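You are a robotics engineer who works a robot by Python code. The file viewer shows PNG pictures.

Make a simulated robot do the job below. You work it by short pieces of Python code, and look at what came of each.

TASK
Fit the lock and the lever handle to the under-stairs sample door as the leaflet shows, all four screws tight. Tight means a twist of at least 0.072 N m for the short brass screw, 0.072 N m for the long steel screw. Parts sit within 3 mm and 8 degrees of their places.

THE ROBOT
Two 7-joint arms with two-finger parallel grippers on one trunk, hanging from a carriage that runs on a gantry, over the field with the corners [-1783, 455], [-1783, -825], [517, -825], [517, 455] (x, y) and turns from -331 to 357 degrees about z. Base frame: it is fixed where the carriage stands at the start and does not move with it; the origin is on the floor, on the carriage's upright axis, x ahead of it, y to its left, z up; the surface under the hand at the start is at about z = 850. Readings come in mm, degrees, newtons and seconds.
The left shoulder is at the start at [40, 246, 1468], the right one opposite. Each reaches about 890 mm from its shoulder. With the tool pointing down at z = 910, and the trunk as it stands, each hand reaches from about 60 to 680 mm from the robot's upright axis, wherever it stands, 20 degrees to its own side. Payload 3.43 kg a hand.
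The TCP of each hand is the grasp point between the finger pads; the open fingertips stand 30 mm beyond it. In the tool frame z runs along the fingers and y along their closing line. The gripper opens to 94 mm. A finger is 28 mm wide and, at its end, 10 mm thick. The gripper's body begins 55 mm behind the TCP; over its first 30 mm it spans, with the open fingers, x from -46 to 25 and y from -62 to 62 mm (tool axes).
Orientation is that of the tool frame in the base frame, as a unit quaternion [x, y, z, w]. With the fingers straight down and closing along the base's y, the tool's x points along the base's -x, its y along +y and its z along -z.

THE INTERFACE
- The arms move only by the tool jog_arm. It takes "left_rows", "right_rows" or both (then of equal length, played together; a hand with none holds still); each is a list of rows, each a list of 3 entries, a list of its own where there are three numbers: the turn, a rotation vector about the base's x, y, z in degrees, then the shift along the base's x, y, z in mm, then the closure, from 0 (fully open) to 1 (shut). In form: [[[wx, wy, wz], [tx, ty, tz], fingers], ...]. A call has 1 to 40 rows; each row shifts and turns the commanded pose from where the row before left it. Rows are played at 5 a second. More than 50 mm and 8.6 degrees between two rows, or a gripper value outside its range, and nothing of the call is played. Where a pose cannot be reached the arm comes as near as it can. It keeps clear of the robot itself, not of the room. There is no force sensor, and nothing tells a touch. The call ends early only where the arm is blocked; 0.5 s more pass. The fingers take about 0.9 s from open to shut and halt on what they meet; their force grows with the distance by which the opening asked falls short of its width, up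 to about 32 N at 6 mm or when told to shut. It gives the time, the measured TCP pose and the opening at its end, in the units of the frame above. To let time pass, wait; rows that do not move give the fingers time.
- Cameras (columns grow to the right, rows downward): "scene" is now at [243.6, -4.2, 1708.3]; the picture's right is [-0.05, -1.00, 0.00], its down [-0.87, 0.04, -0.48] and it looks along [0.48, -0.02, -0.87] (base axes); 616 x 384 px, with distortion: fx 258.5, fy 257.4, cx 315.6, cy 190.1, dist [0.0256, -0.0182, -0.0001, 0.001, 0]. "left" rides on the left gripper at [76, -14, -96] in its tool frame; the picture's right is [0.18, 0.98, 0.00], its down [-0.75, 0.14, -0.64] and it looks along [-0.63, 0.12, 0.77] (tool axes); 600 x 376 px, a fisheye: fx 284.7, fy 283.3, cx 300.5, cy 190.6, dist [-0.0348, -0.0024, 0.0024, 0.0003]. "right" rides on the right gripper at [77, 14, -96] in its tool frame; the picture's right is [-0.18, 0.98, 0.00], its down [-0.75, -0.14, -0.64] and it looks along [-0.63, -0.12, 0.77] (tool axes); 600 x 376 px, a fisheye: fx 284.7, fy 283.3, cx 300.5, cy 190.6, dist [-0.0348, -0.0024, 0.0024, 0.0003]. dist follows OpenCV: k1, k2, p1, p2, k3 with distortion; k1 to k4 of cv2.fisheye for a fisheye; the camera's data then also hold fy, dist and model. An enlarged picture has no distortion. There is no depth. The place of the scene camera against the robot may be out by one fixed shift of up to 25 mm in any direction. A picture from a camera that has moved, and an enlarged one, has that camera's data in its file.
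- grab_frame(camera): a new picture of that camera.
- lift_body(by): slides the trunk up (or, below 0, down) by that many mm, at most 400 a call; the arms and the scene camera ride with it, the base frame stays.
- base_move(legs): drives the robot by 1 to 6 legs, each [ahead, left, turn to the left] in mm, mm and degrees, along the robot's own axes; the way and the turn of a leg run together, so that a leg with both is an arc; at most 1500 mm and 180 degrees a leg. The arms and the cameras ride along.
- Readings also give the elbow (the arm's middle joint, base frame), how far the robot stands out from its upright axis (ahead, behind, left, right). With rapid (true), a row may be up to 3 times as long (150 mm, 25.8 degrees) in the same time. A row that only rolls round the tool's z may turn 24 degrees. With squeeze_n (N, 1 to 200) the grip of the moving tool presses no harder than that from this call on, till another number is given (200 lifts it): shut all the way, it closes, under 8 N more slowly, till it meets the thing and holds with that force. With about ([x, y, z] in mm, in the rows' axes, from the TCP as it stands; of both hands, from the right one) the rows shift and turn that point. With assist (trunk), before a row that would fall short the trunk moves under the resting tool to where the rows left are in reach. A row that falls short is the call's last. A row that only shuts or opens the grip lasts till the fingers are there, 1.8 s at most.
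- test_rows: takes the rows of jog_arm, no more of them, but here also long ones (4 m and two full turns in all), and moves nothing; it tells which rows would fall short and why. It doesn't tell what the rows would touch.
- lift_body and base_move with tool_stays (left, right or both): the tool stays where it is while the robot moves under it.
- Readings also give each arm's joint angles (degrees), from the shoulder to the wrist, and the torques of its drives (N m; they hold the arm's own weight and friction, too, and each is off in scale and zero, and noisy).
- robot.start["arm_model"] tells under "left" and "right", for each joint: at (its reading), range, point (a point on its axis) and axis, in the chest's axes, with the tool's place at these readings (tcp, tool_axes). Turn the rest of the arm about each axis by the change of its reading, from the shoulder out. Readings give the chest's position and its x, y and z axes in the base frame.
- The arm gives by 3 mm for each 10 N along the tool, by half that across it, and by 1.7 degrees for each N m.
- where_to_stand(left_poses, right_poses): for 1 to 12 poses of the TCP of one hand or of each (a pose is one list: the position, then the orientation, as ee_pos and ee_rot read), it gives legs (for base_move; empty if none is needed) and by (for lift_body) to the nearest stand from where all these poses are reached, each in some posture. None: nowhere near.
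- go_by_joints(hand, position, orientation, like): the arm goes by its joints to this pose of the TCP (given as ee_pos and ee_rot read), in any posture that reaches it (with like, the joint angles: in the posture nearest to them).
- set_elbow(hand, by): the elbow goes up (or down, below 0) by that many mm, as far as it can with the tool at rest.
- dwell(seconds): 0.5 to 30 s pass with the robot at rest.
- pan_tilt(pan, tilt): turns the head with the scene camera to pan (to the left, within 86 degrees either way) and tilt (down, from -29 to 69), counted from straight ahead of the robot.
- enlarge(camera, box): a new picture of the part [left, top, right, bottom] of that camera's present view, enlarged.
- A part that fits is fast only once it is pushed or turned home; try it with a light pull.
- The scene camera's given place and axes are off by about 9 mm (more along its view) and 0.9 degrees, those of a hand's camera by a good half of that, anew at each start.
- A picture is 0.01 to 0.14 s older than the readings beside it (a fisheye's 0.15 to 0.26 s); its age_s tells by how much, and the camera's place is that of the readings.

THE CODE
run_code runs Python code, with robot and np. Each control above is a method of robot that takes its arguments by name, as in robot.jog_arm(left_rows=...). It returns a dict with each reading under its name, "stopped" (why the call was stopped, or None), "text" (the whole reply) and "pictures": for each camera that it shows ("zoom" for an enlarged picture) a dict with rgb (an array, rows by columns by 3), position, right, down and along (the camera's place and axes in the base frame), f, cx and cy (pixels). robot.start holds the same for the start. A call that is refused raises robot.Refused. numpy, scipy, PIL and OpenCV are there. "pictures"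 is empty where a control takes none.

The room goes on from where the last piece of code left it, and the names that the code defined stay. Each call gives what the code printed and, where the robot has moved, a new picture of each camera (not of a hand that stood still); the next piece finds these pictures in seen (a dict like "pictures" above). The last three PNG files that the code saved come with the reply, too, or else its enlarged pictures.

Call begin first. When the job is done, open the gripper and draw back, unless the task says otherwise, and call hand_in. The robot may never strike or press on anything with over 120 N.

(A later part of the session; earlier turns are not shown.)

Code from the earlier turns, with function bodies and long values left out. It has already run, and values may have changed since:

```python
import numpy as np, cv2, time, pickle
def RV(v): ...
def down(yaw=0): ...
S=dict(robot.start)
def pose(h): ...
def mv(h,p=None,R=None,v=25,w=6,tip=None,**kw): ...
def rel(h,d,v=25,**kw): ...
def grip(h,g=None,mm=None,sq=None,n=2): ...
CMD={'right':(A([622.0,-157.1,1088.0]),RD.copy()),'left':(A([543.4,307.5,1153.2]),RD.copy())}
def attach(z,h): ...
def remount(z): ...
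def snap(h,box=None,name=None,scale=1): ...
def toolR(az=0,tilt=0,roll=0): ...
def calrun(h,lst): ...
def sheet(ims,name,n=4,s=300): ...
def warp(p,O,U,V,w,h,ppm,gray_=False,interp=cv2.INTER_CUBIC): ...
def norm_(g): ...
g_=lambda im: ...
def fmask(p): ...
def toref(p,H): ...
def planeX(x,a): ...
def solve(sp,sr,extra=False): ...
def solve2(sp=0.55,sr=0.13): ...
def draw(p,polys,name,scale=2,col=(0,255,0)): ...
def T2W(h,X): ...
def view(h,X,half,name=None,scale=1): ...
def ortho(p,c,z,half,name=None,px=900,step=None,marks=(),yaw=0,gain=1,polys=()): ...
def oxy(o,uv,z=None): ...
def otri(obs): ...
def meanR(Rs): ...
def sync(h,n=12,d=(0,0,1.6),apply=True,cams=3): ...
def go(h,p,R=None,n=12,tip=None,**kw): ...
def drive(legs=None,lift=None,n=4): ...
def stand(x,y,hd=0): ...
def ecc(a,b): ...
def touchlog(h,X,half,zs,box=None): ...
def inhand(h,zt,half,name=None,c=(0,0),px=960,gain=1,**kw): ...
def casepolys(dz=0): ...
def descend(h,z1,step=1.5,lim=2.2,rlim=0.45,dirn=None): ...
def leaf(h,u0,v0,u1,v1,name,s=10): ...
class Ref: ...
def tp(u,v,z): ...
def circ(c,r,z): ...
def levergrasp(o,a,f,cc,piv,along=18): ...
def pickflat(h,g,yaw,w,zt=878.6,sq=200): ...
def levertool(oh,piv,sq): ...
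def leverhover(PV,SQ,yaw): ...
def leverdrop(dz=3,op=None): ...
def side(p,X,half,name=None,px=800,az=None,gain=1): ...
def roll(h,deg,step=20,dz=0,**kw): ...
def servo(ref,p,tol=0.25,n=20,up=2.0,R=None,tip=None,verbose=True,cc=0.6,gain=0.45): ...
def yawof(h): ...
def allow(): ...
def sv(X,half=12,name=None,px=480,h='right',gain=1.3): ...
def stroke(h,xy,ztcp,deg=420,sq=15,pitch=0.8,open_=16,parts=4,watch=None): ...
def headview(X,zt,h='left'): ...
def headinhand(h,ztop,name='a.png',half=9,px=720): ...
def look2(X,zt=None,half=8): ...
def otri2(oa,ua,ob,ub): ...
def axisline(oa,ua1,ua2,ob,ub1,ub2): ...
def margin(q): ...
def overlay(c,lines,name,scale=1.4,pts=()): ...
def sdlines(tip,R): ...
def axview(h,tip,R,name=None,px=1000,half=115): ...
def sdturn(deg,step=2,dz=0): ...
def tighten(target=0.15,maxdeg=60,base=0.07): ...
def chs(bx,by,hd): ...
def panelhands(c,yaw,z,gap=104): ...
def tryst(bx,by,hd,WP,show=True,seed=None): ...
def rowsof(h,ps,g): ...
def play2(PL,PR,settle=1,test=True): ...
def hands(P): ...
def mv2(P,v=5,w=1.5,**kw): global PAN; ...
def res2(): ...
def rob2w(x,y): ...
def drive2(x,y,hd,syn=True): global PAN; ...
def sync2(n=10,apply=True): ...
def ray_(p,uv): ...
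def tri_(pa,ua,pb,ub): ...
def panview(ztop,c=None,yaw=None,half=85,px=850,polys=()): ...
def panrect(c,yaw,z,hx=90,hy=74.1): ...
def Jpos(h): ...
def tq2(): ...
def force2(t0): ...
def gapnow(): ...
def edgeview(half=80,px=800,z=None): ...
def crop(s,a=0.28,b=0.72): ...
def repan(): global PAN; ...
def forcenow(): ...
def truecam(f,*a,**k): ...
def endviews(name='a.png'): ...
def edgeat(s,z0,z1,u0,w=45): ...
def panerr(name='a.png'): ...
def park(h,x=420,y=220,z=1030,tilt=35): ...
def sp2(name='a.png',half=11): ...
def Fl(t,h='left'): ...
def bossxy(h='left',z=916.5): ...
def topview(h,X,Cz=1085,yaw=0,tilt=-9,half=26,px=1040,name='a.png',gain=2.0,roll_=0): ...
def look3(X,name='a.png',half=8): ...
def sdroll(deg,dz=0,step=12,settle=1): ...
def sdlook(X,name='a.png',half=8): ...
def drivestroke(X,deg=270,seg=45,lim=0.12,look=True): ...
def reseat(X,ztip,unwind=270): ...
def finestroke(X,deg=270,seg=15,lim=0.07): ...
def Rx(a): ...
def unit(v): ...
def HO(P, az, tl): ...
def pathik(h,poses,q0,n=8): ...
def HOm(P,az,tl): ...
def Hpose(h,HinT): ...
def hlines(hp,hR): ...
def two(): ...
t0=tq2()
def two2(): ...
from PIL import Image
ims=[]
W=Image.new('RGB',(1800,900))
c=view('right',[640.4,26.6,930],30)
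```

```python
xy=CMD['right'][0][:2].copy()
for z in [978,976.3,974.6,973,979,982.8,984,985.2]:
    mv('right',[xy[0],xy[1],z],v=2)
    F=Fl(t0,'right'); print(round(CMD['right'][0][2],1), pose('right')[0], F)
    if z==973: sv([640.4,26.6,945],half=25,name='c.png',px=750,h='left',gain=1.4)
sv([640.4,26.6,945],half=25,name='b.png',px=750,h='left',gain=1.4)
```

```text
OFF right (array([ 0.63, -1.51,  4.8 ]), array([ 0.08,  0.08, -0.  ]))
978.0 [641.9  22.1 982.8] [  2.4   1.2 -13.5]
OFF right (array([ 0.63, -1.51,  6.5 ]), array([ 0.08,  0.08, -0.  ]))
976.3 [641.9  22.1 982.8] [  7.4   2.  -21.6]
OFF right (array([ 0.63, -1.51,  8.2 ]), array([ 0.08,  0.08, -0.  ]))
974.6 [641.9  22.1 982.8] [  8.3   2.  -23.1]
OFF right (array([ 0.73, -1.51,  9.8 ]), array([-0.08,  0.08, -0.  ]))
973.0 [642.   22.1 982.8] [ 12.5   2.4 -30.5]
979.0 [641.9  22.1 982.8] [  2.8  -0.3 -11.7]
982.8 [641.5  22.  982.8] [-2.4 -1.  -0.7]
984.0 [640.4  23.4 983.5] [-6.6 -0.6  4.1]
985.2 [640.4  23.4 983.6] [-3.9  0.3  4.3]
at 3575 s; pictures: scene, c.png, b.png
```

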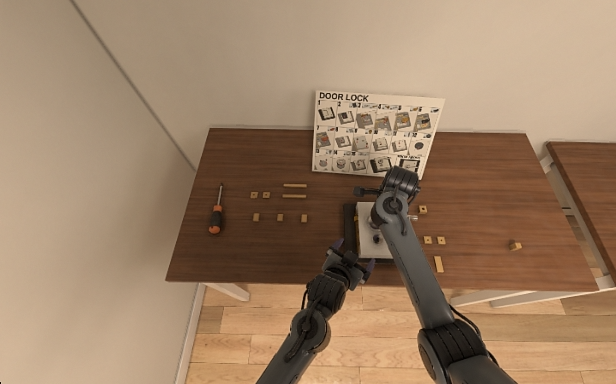

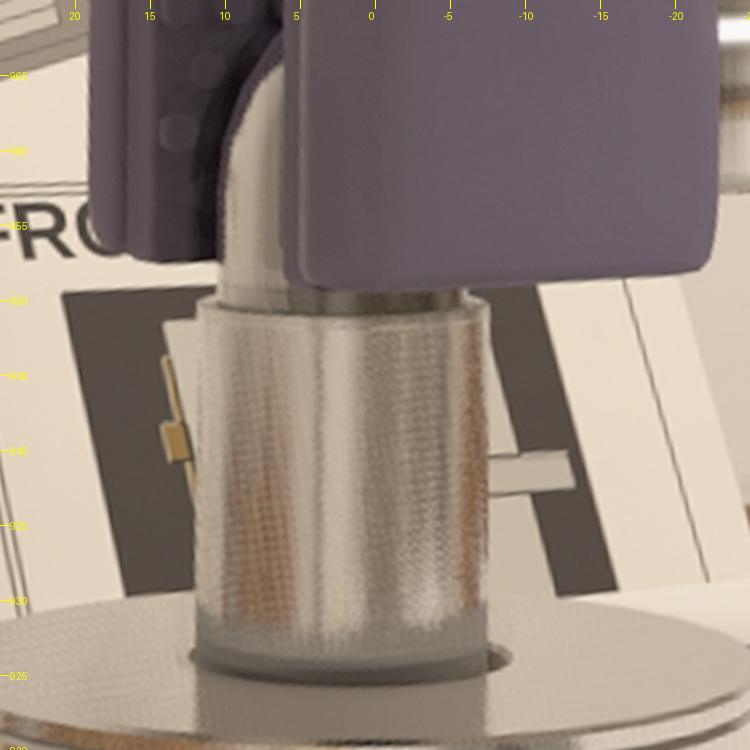

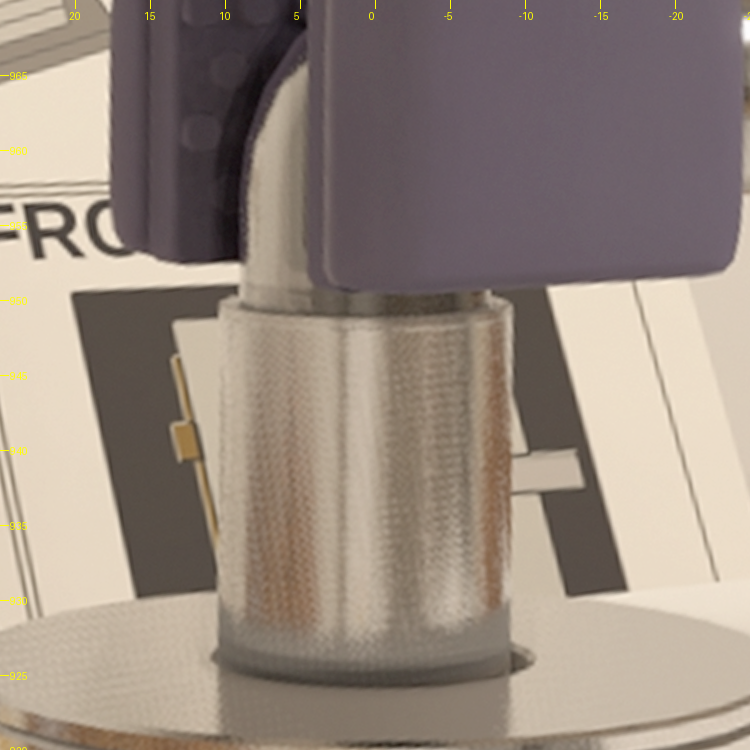

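```python
for z in [982.5,980.5,978,981.8]:
    mv('right',[xy[0],xy[1],z],v=2)
    F=Fl(t0,'right'); print(round(CMD['right'][0][2],1), pose('right')[0], F)
grip('right',mm=20,n=4); grip('right',mm=27,n=3); grip('right',mm=44,n=3)
sv([640.4,26.6,945],half=25,name='c.png',px=750,h='left',gain=1.4)
rel('right',[0,0,20],v=5); rel('right',[0,0,20],v=8)
robot.dwell(seconds=1.5)
sv([640.4,-20,945],half=70,name='b.png',px=1120,h='left',gain=1.4)
c=view('right',[640.4,0,960],70); oa=ortho(c,[640.4,-10],964,65,'a.png',px=1040,gain=1.4)
```

```text
982.5 [640.5  23.4 983.4] [-1.9  0.3  0.6]
980.5 [640.9  23.4 983.4] [ 1.1  1.1 -4.5]
OFF right (array([-0.57, -0.01,  5.5 ]), array([-0.08,  0.08, -0.  ]))
978.0 [640.7  23.6 983.5] [  3.9  -0.1 -13.8]
981.8 [640.6  23.6 983.5] [-3.4  0.8 -2.2]
at 3585 s; pictures: scene, right, c.png, b.png, a.png
```

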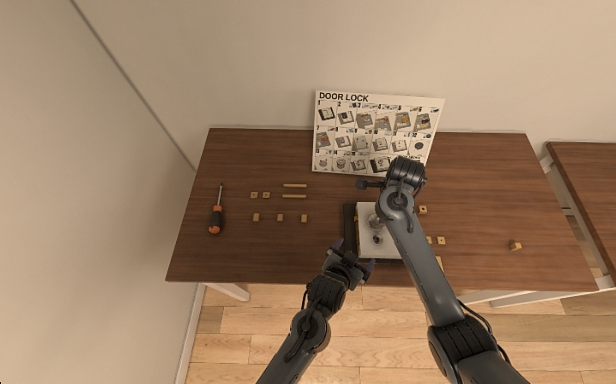

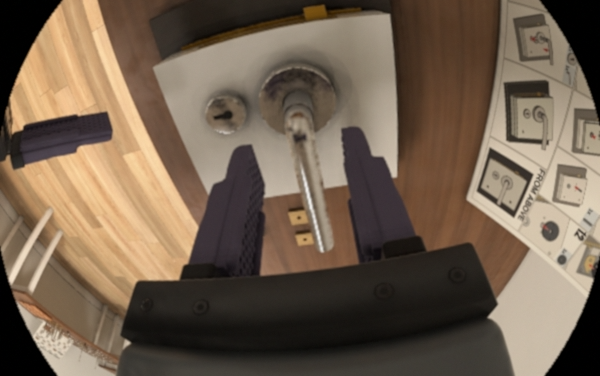

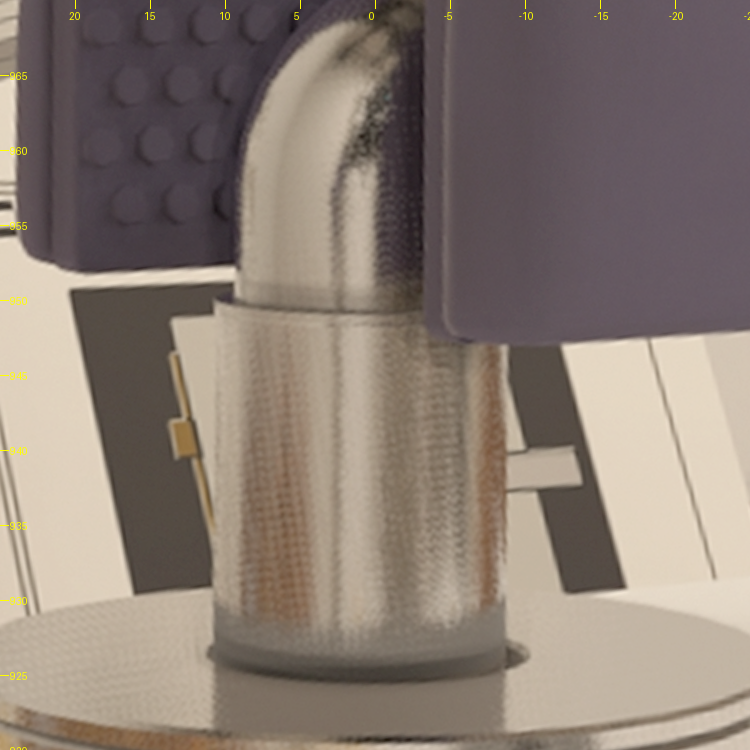

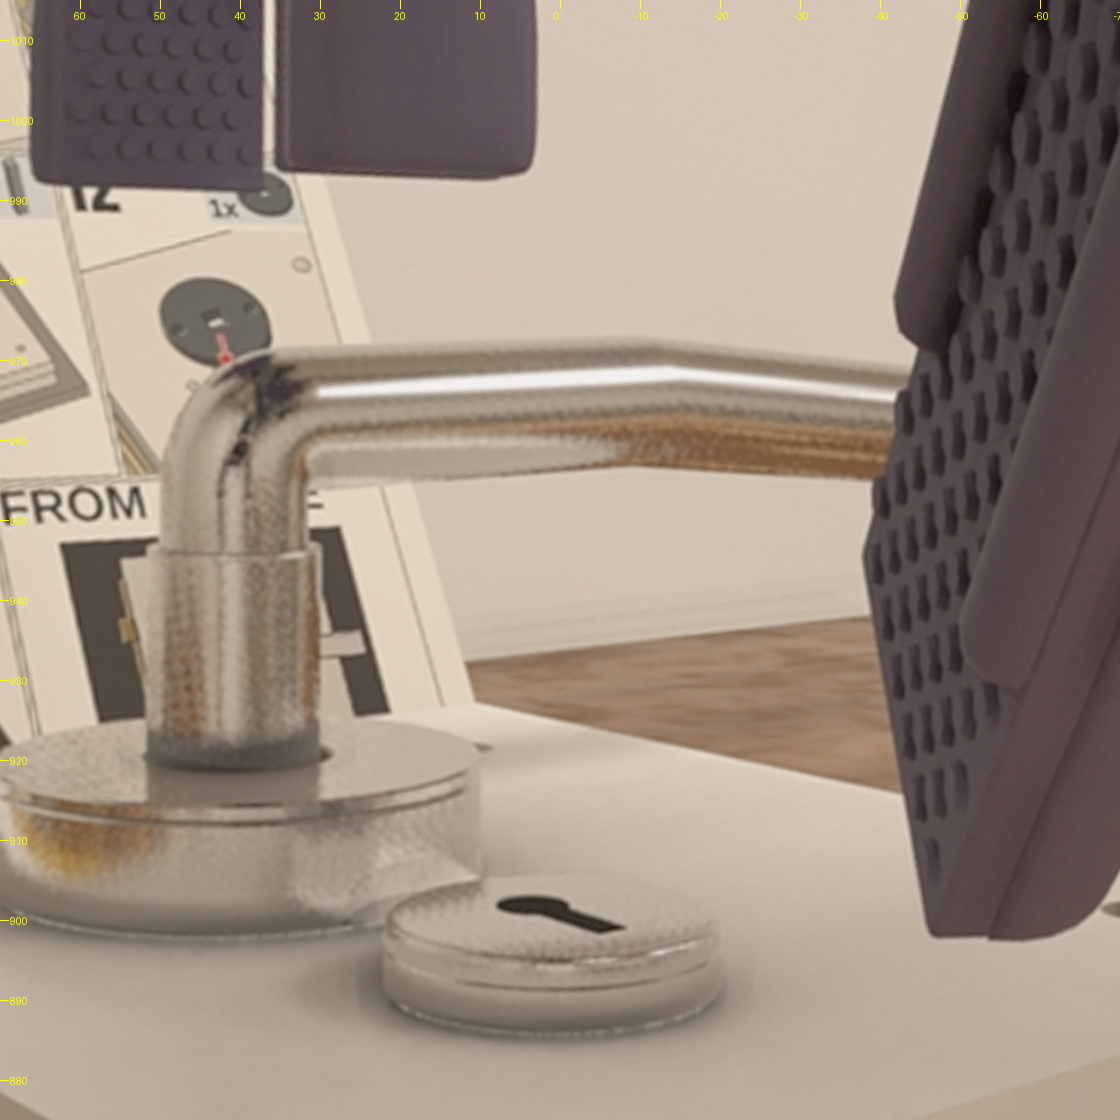

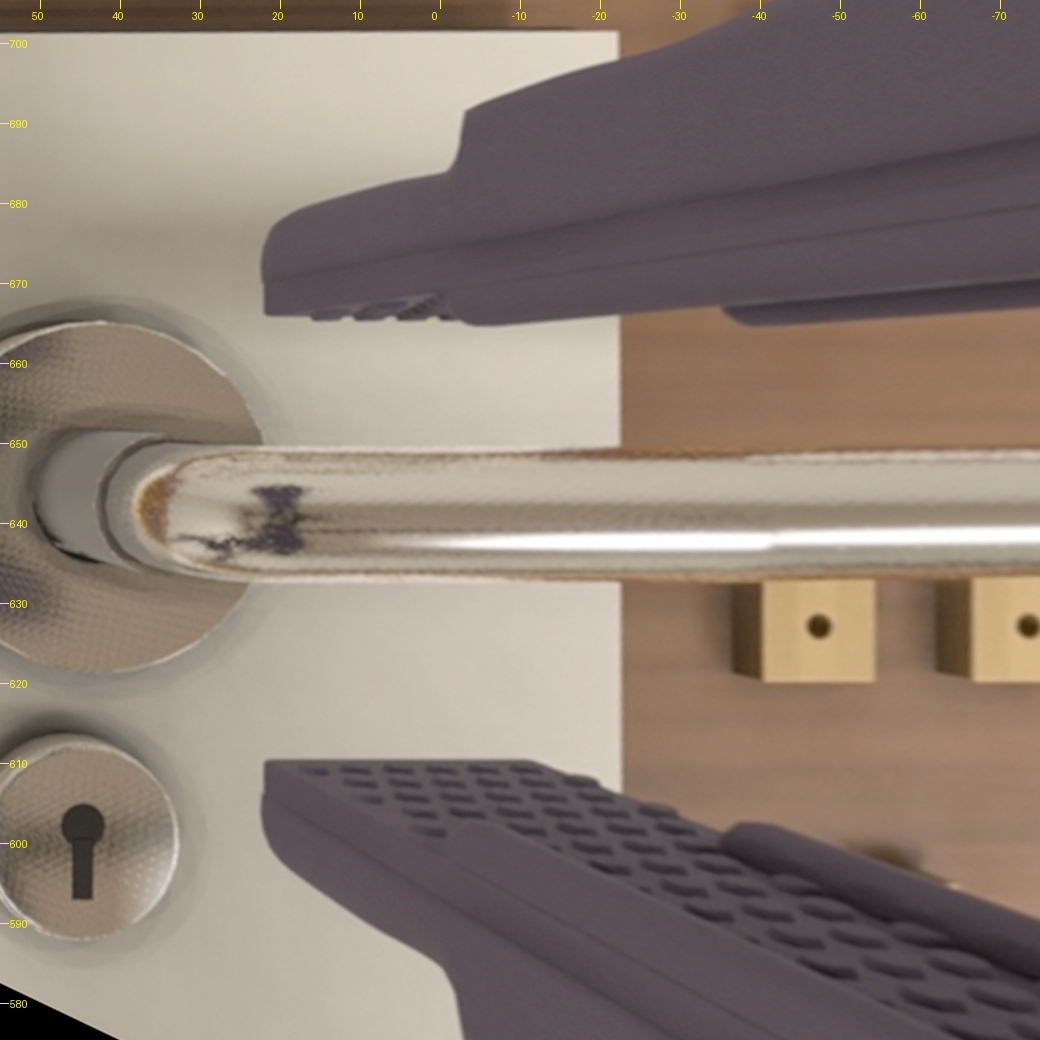

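```python
grip('right',mm=32,n=3)
go('right',[640.7,27.0,1000],down(-90),v=8)
go('right',[640.7,27.0,962],down(-90),v=6)
sv([640.4,26.6,945],half=35,name='c.png',px=700,h='left',gain=1.4)
t0=tq2()
for k in range(14):
    rel('right',[0,0,-1.5],v=2)
    F=Fl(t0,'right'); print(round(CMD['right'][0][2],1), pose('right')[0], F)
    if abs(F[2])>34 or pose('right')[0][2]-CMD['right'][0][2]>12: break
sv([640.4,26.6,935],half=35,name='b.png',px=1050,h='left',gain=1.4)
mv('right',[640.7,27.0,962],v=4)
```

```text
960.5 [640.8  27.  959.6] [ 0.7  0.2 -0.2]
959.0 [641.2  25.4 958.2] [ 0.1  0.2 -0.2]
957.5 [639.7  25.9 957.7] [ 2.   0.2 -3.1]
956.0 [639.6  25.9 957.6] [ 1.7 -0.5 -5.9]
954.5 [639.6  25.9 957.6] [ 3.9 -0.2 -8.5]
OFF right (array([-1. , -1. ,  4.6]), array([ 0.24,  0.08, -0.  ]))
953.0 [639.7  26.  957.6] [  7.5   0.  -14.8]
OFF right (array([-1., -1.,  6.]), array([ 0.32,  0.16, -0.  ]))
951.5 [639.7  26.  957.5] [ 11.    0.5 -21.1]
OFF right (array([-1. , -1. ,  7.5]), array([ 0.32,  0.16, -0.  ]))
950.0 [639.7  26.  957.5] [ 12.5   1.  -24.1]
OFF right (array([-1., -1.,  9.]), array([ 0.32,  0.16, -0.  ]))
948.5 [639.7  26.  957.5] [ 13.7   1.2 -27.1]
OFF right (array([-0.9, -1. , 10.5]), array([ 0.32,  0.16, -0.  ]))
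947.0 [639.8  26.  957.5] [ 17.    1.3 -33.1]
OFF right (array([-0.9, -1. , 12. ]), array([ 0.32,  0.16, -0.  ]))
945.5 [639.8  26.  957.5] [ 19.9   1.8 -39. ]
at 3612 s; pictures: scene, right, c.png, b.png
```

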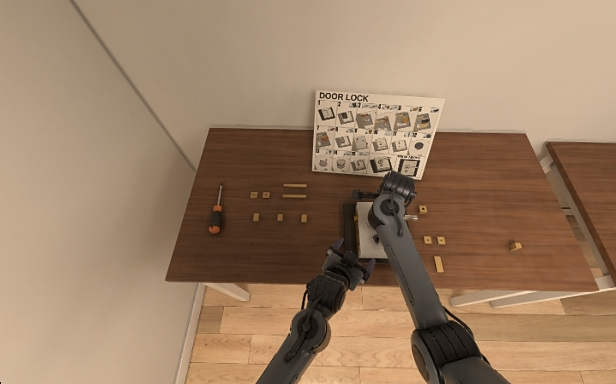

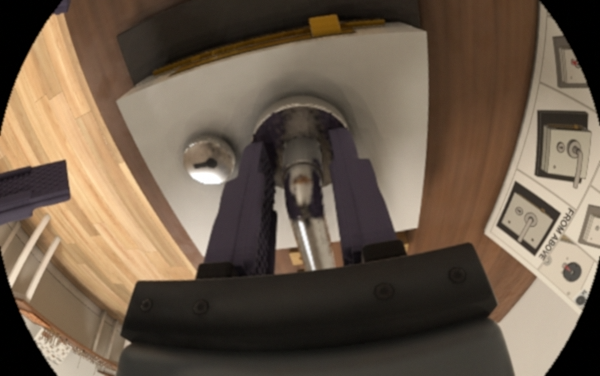

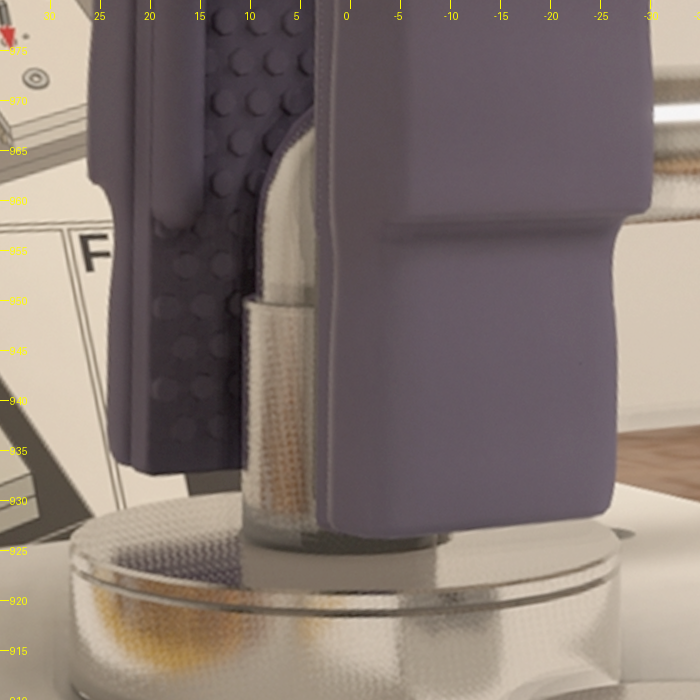

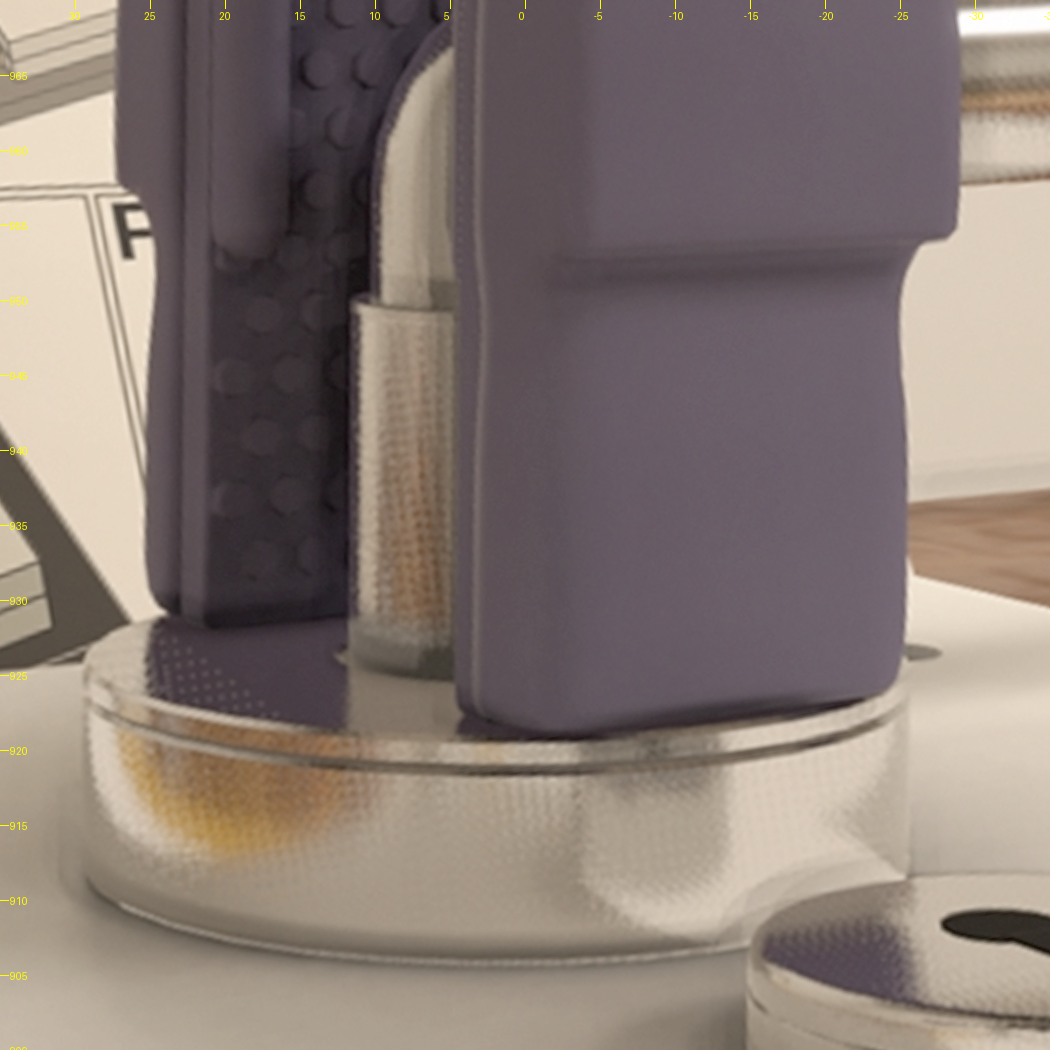

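```python
mv('right',[640.7,27.0,1018],v=8)
mv('right',[584.5,27.3,1015],down(-90),v=10)
grip('right',mm=6,n=4)
go('right',[584.5,27.3,956],down(-90),v=8)
t0=tq2()
for k in range(14):
    rel('right',[0,0,-1.5],v=2)
    F=Fl(t0,'right'); print(round(CMD['right'][0][2],1), pose('right')[0], F)
    if abs(F[2])>28 or pose('right')[0][2]-CMD['right'][0][2]>10: break
sv([584.3,27.2,925],half=25,name='b.png',px=800,h='left',gain=1.4)
mv('right',[584.5,27.3,958],v=4); mv('right',[584.5,27.3,1018],v=12)
grip('right',0,n=4)
sv([612,27,935],half=50,name='a.png',px=1000,h='left',gain=1.4)
```

```text
954.5 [585.5  27.7 955.9] [ 0.1 -0.2  0.3]
953.0 [584.3  28.9 954.6] [-1.  -0.4  1.3]
951.5 [585.   28.  951.9] [-0.   0.   0.2]
950.0 [584.5  28.7 952.3] [-0.4 -0.4 -0.1]
948.5 [584.6  28.7 952.2] [ 5.1  0.6 -8.7]
OFF right (array([0.1, 1.4, 5.2]), array([ 0.  , -0.  , -0.16]))
947.0 [584.6  28.7 952.2] [  8.3   1.2 -15. ]
OFF right (array([0.2, 1.4, 6.6]), array([ 0.  , -0.  , -0.16]))
945.5 [584.7  28.7 952.1] [  8.6   0.9 -16.5]
OFF right (array([0.2, 1.4, 8.1]), array([-0.  ,  0.16, -0.  ]))
944.0 [584.7  28.7 952.1] [  9.6   0.7 -19.1]
OFF right (array([0.3, 1.4, 9.6]), array([ 0.08,  0.24, -0.  ]))
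942.5 [584.8  28.7 952.1] [ 11.8   0.  -25. ]
OFF right (array([ 0.3,  1.4, 11. ]), array([ 0.16,  0.32, -0.  ]))
941.0 [584.8  28.7 952. ] [ 13.9   1.4 -28.4]
at 3636 s; pictures: scene, right, b.png, a.png
```

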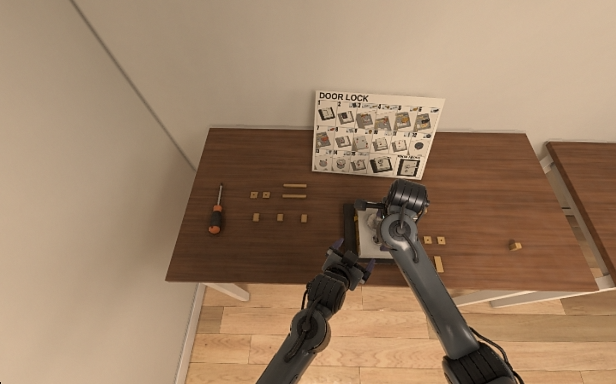

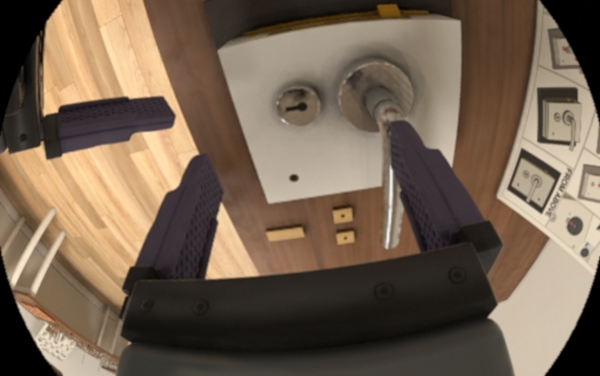

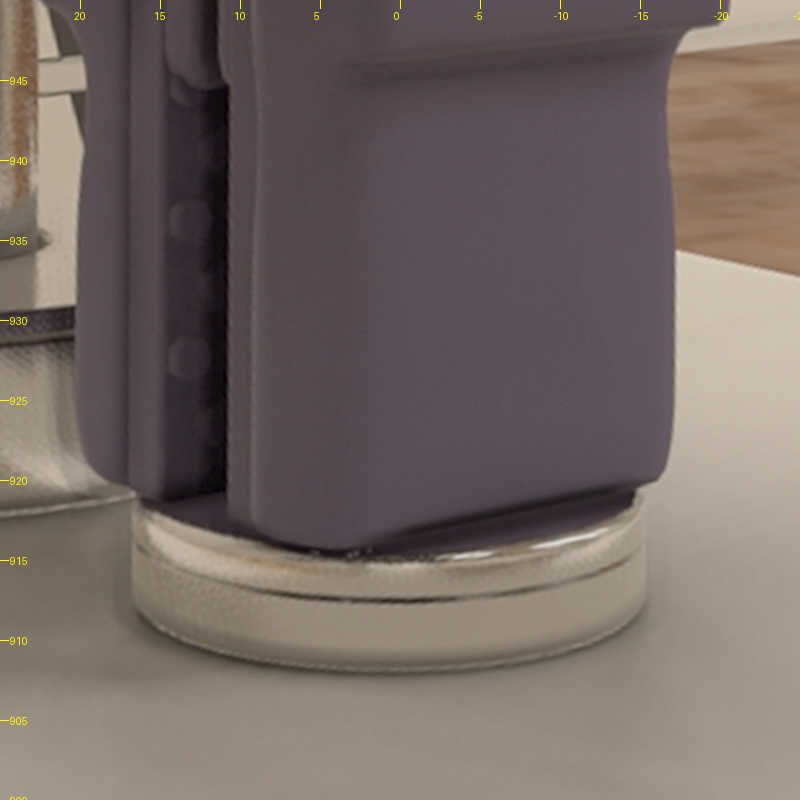

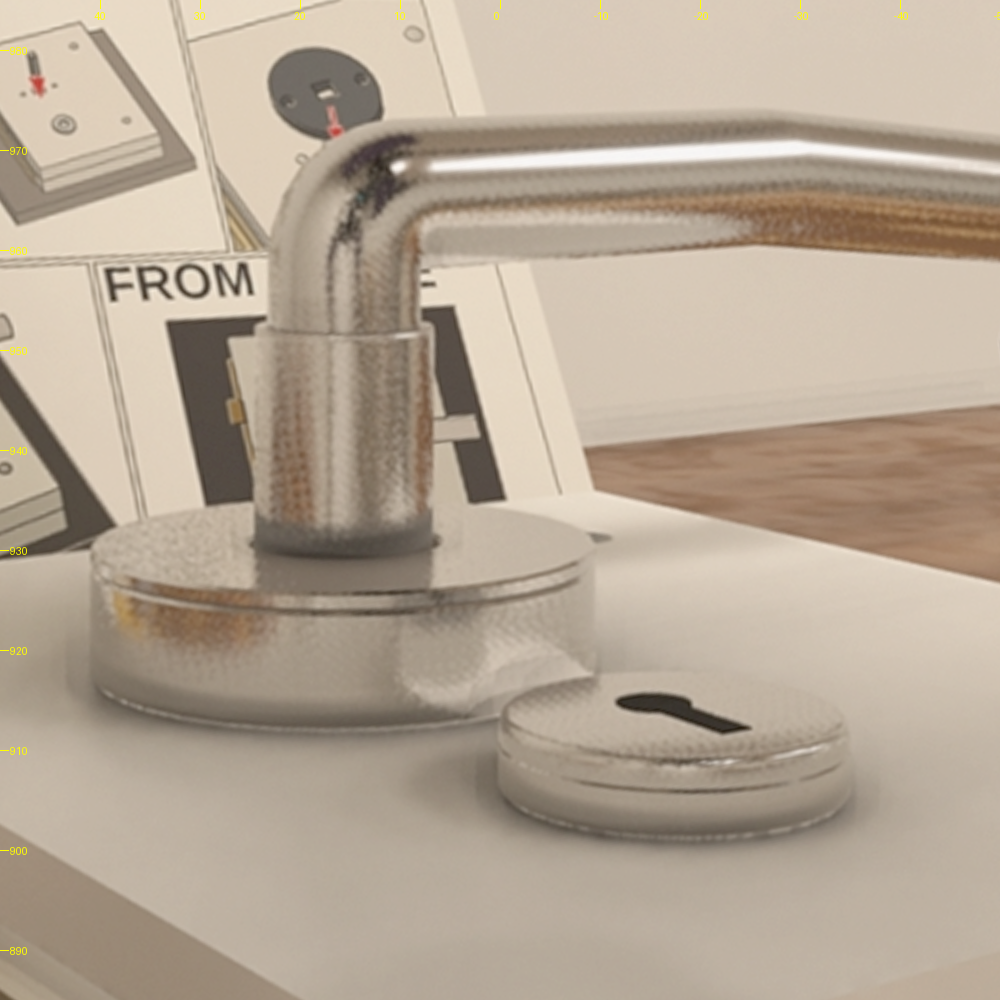

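```python
mv('right',[590,-60,1040],RV([0,-15,0])@down(-90),v=15)
mv('right',[560,-200,1050],toolR(0,35,0),v=20,w=8)
mv('left',[520,200,1050],toolR(-20,40,0),v=20)
stand(130,-80)
mv('right',[560,-330,1060],toolR(0,40,0),v=20)
go('left',[735,10,1085],toolR(0,12,0),v=20)
c=view('left',[630,5,915],135)
oa=ortho(c,[630,5],913,125,'a.png',px=1125,gain=1.4)
print(S['left_joint angles'])
go('left',[770,-15,1030],toolR(0,25,0),v=20)
view('left',[905,-12,903],32,'b.png',scale=1.8)
```

```text
drive None [129.5, -79.9, 1.1] [128.1, -79.5, 1466.7] []
[34.9, -7.8, -27.7, 70.1, 49.9, -95.9, -22.4]
at 3674 s; pictures: scene, right, left, a.png, b.png
```

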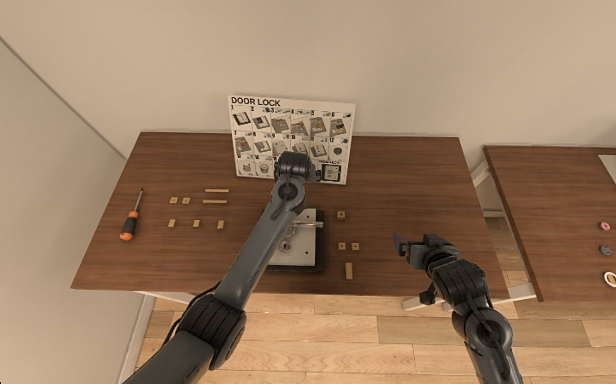

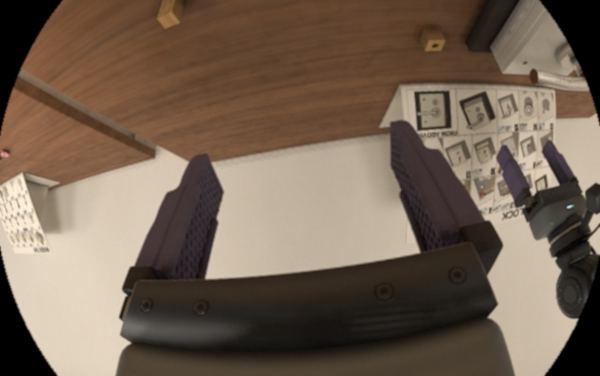

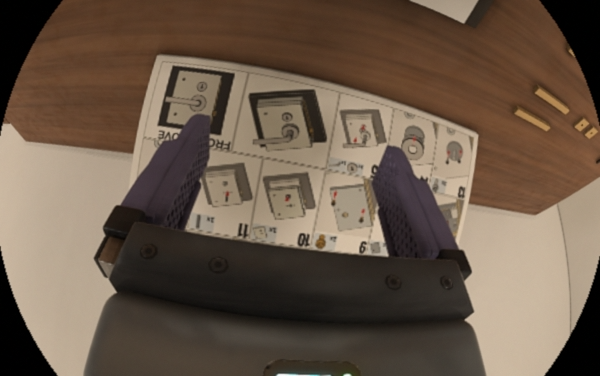

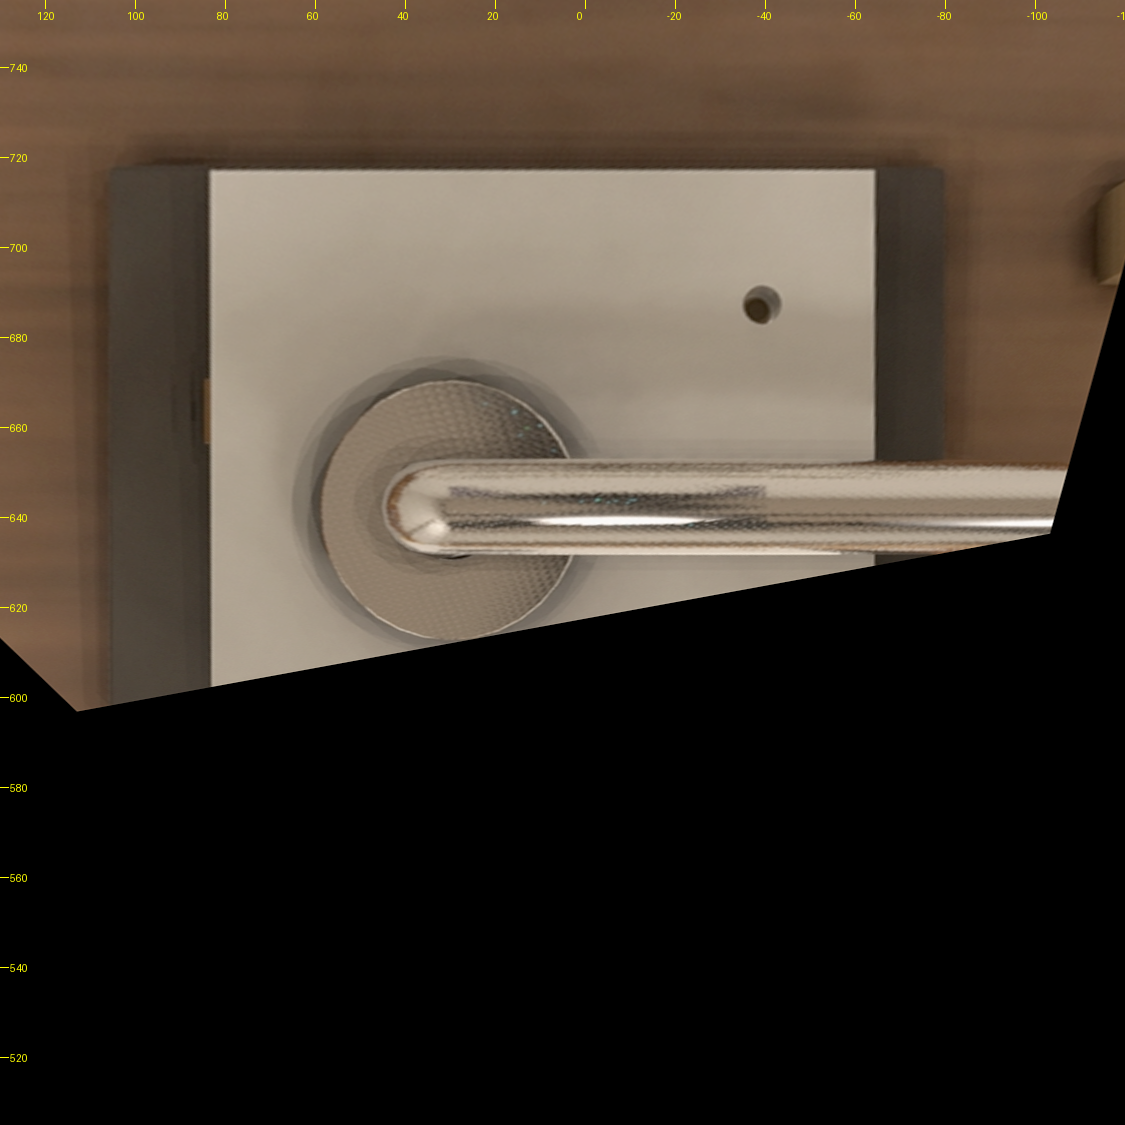

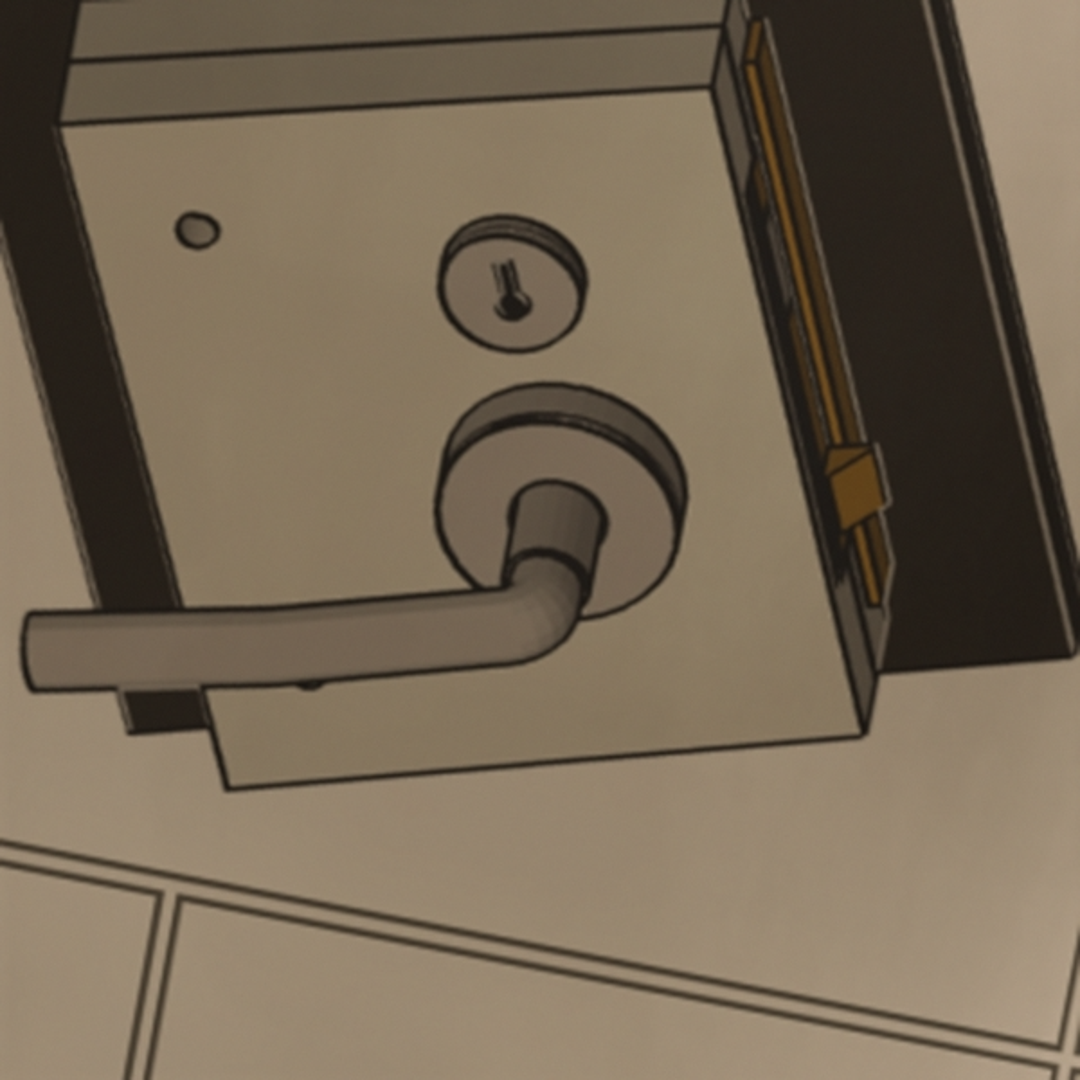

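```python
mv('left',[700,10,1085],toolR(0,20,0),v=20)
go('left',[640,10,1100],toolR(0,18,0),v=20)
c=view('left',[630,5,915],135)
oa=ortho(c,[630,5],913,125,'a.png',px=1000,gain=1.4)
mv('left',[600,210,1050],toolR(-20,40,0),v=20)
mv('left',[570,170,1060],toolR(0,40,0),v=20)
stand(0,0)
go('left',[580,190,985],toolR(-60,42,0),v=20)
sv([630,60,920],half=100,name='b.png',px=1000,h='left',gain=1.5)
mv('left',[440,260,1060],toolR(0,40,0),v=20); mv('right',[440,-260,1060],toolR(0,40,0),v=20)
robot.dwell(seconds=3)
r=robot.grab_frame(camera='scene')
A0=robot.start['pictures']['scene']['rgb']; A1=r['pictures']['scene']['rgb']
W=Image.fromarray(np.vstack([A0[60:290],A1[60:290]]).astype(np.uint8)).resize((1540,1150),Image.LANCZOS); W.save('c.png')
print(S['left_opening'],S['right_opening'])
```

```text
drive None [7.6, 2.8, 1.0] [5.9, 3.8, 1467.6] []
94.0 93.7
at 3714 s; pictures: scene, right, left, a.png, b.png, c.png
```

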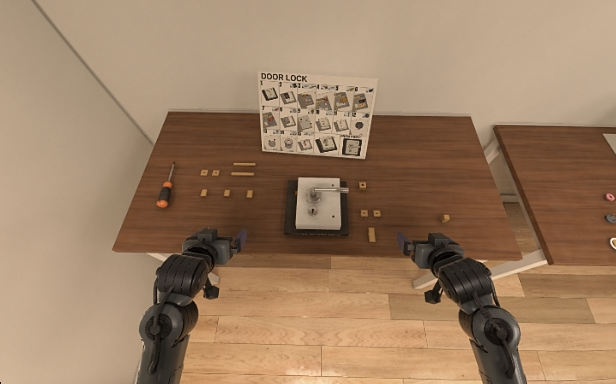

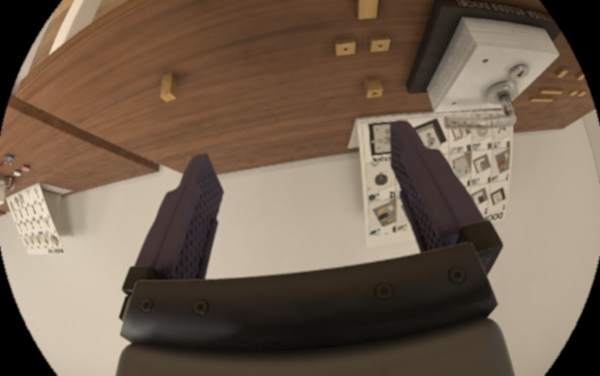

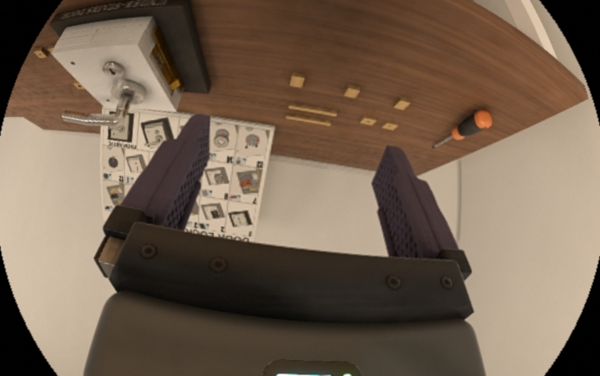

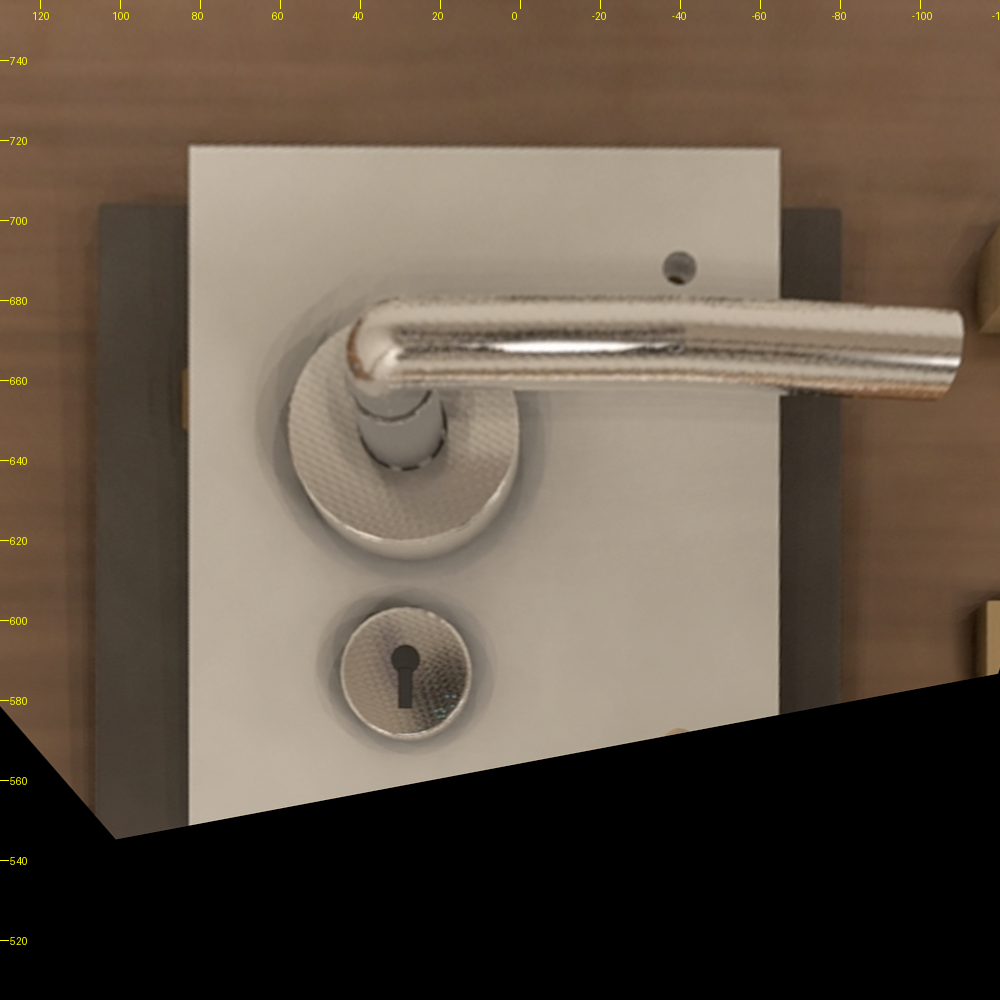

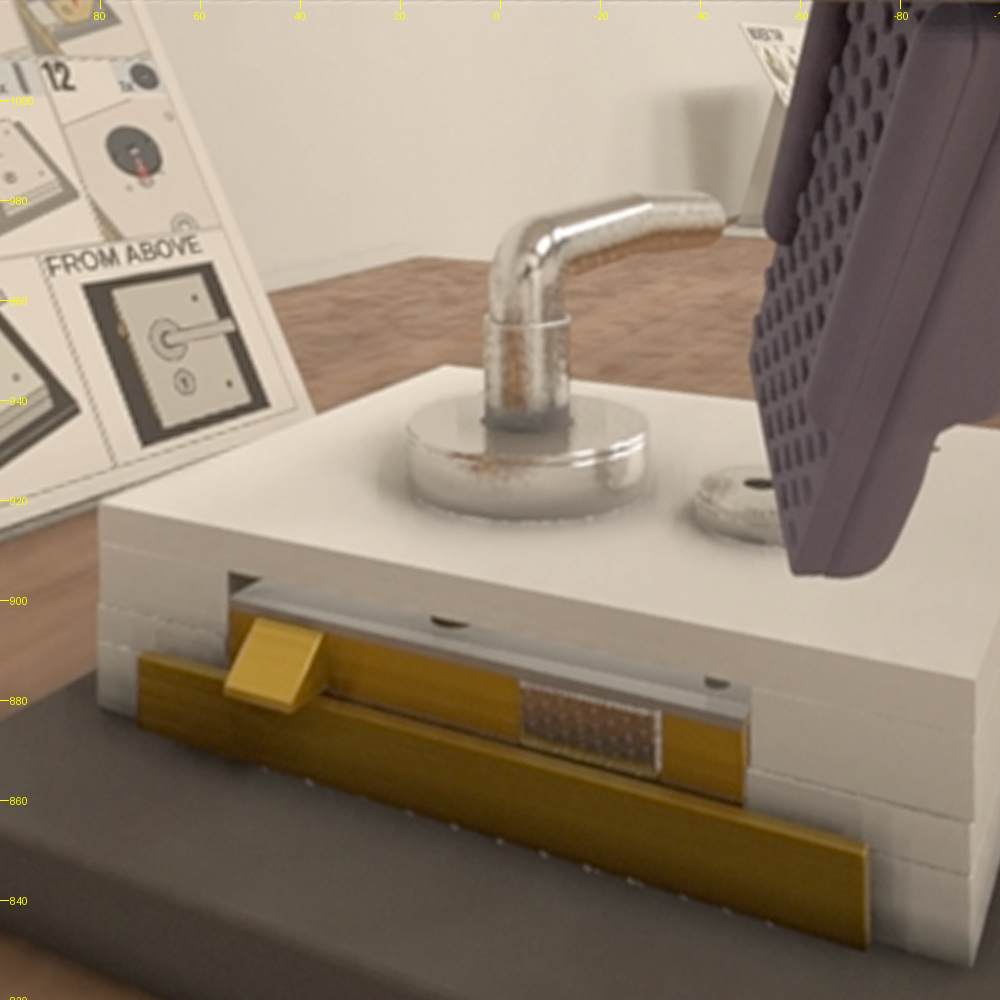

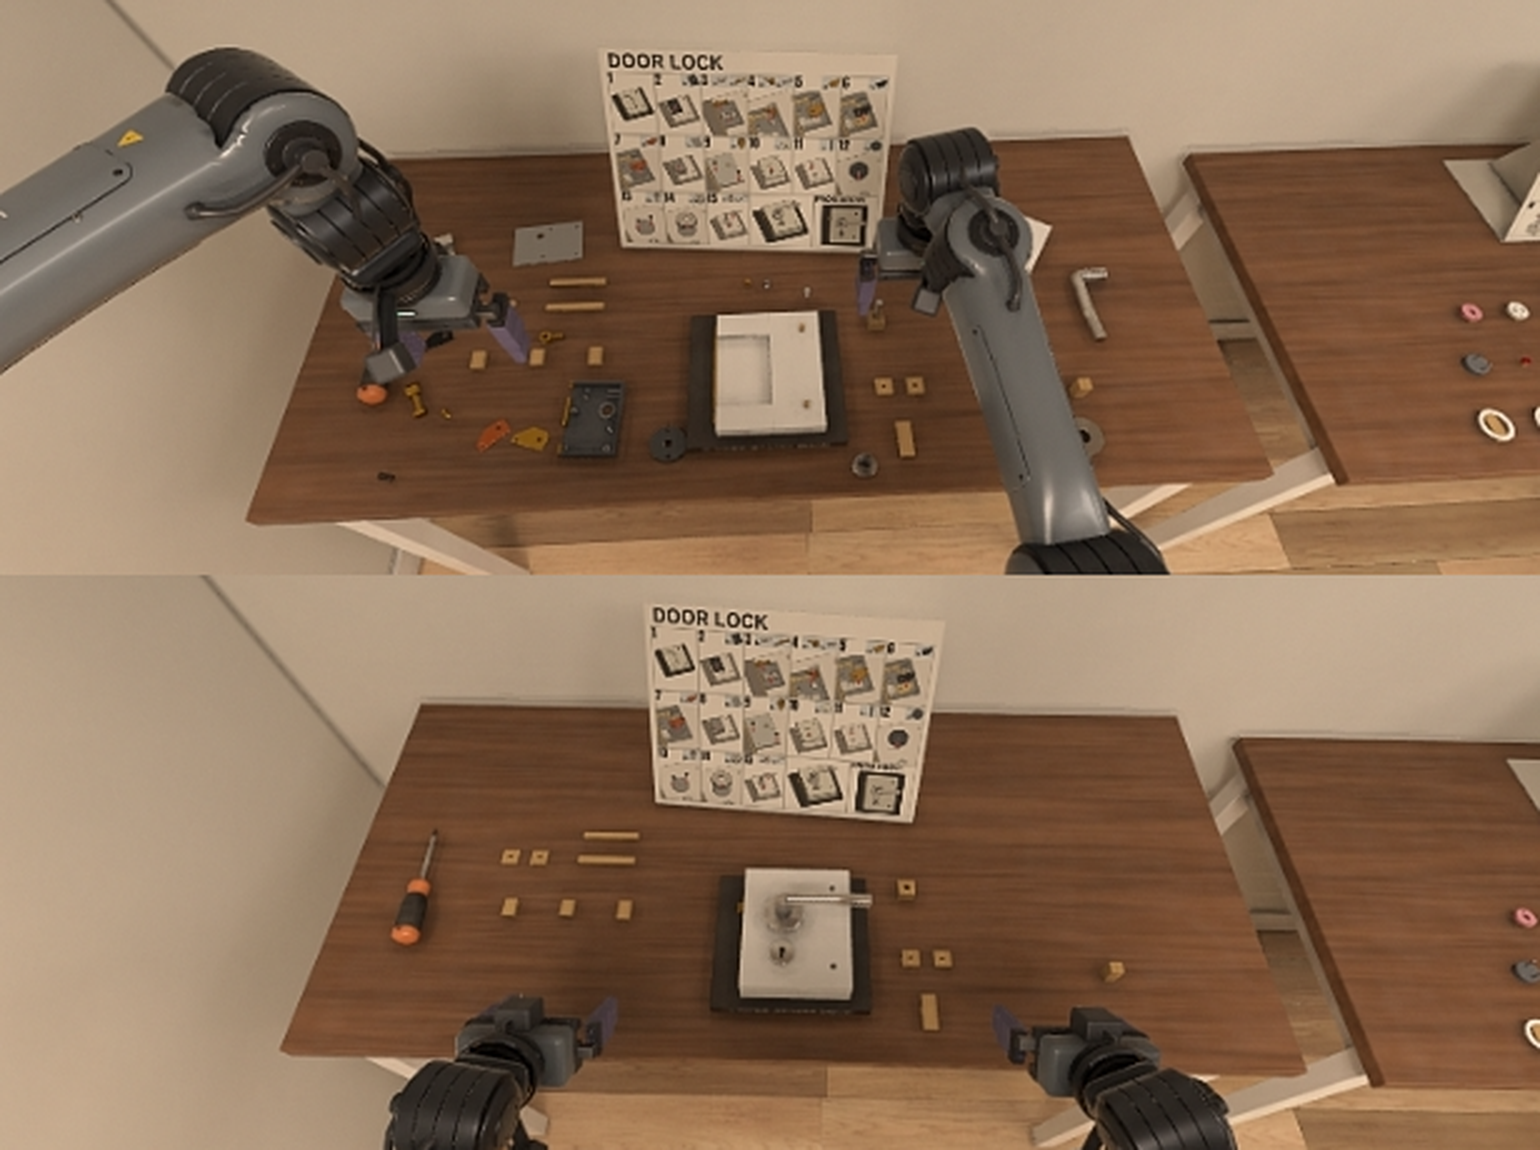

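Request:
hand_in()

```text
Handed in.
```

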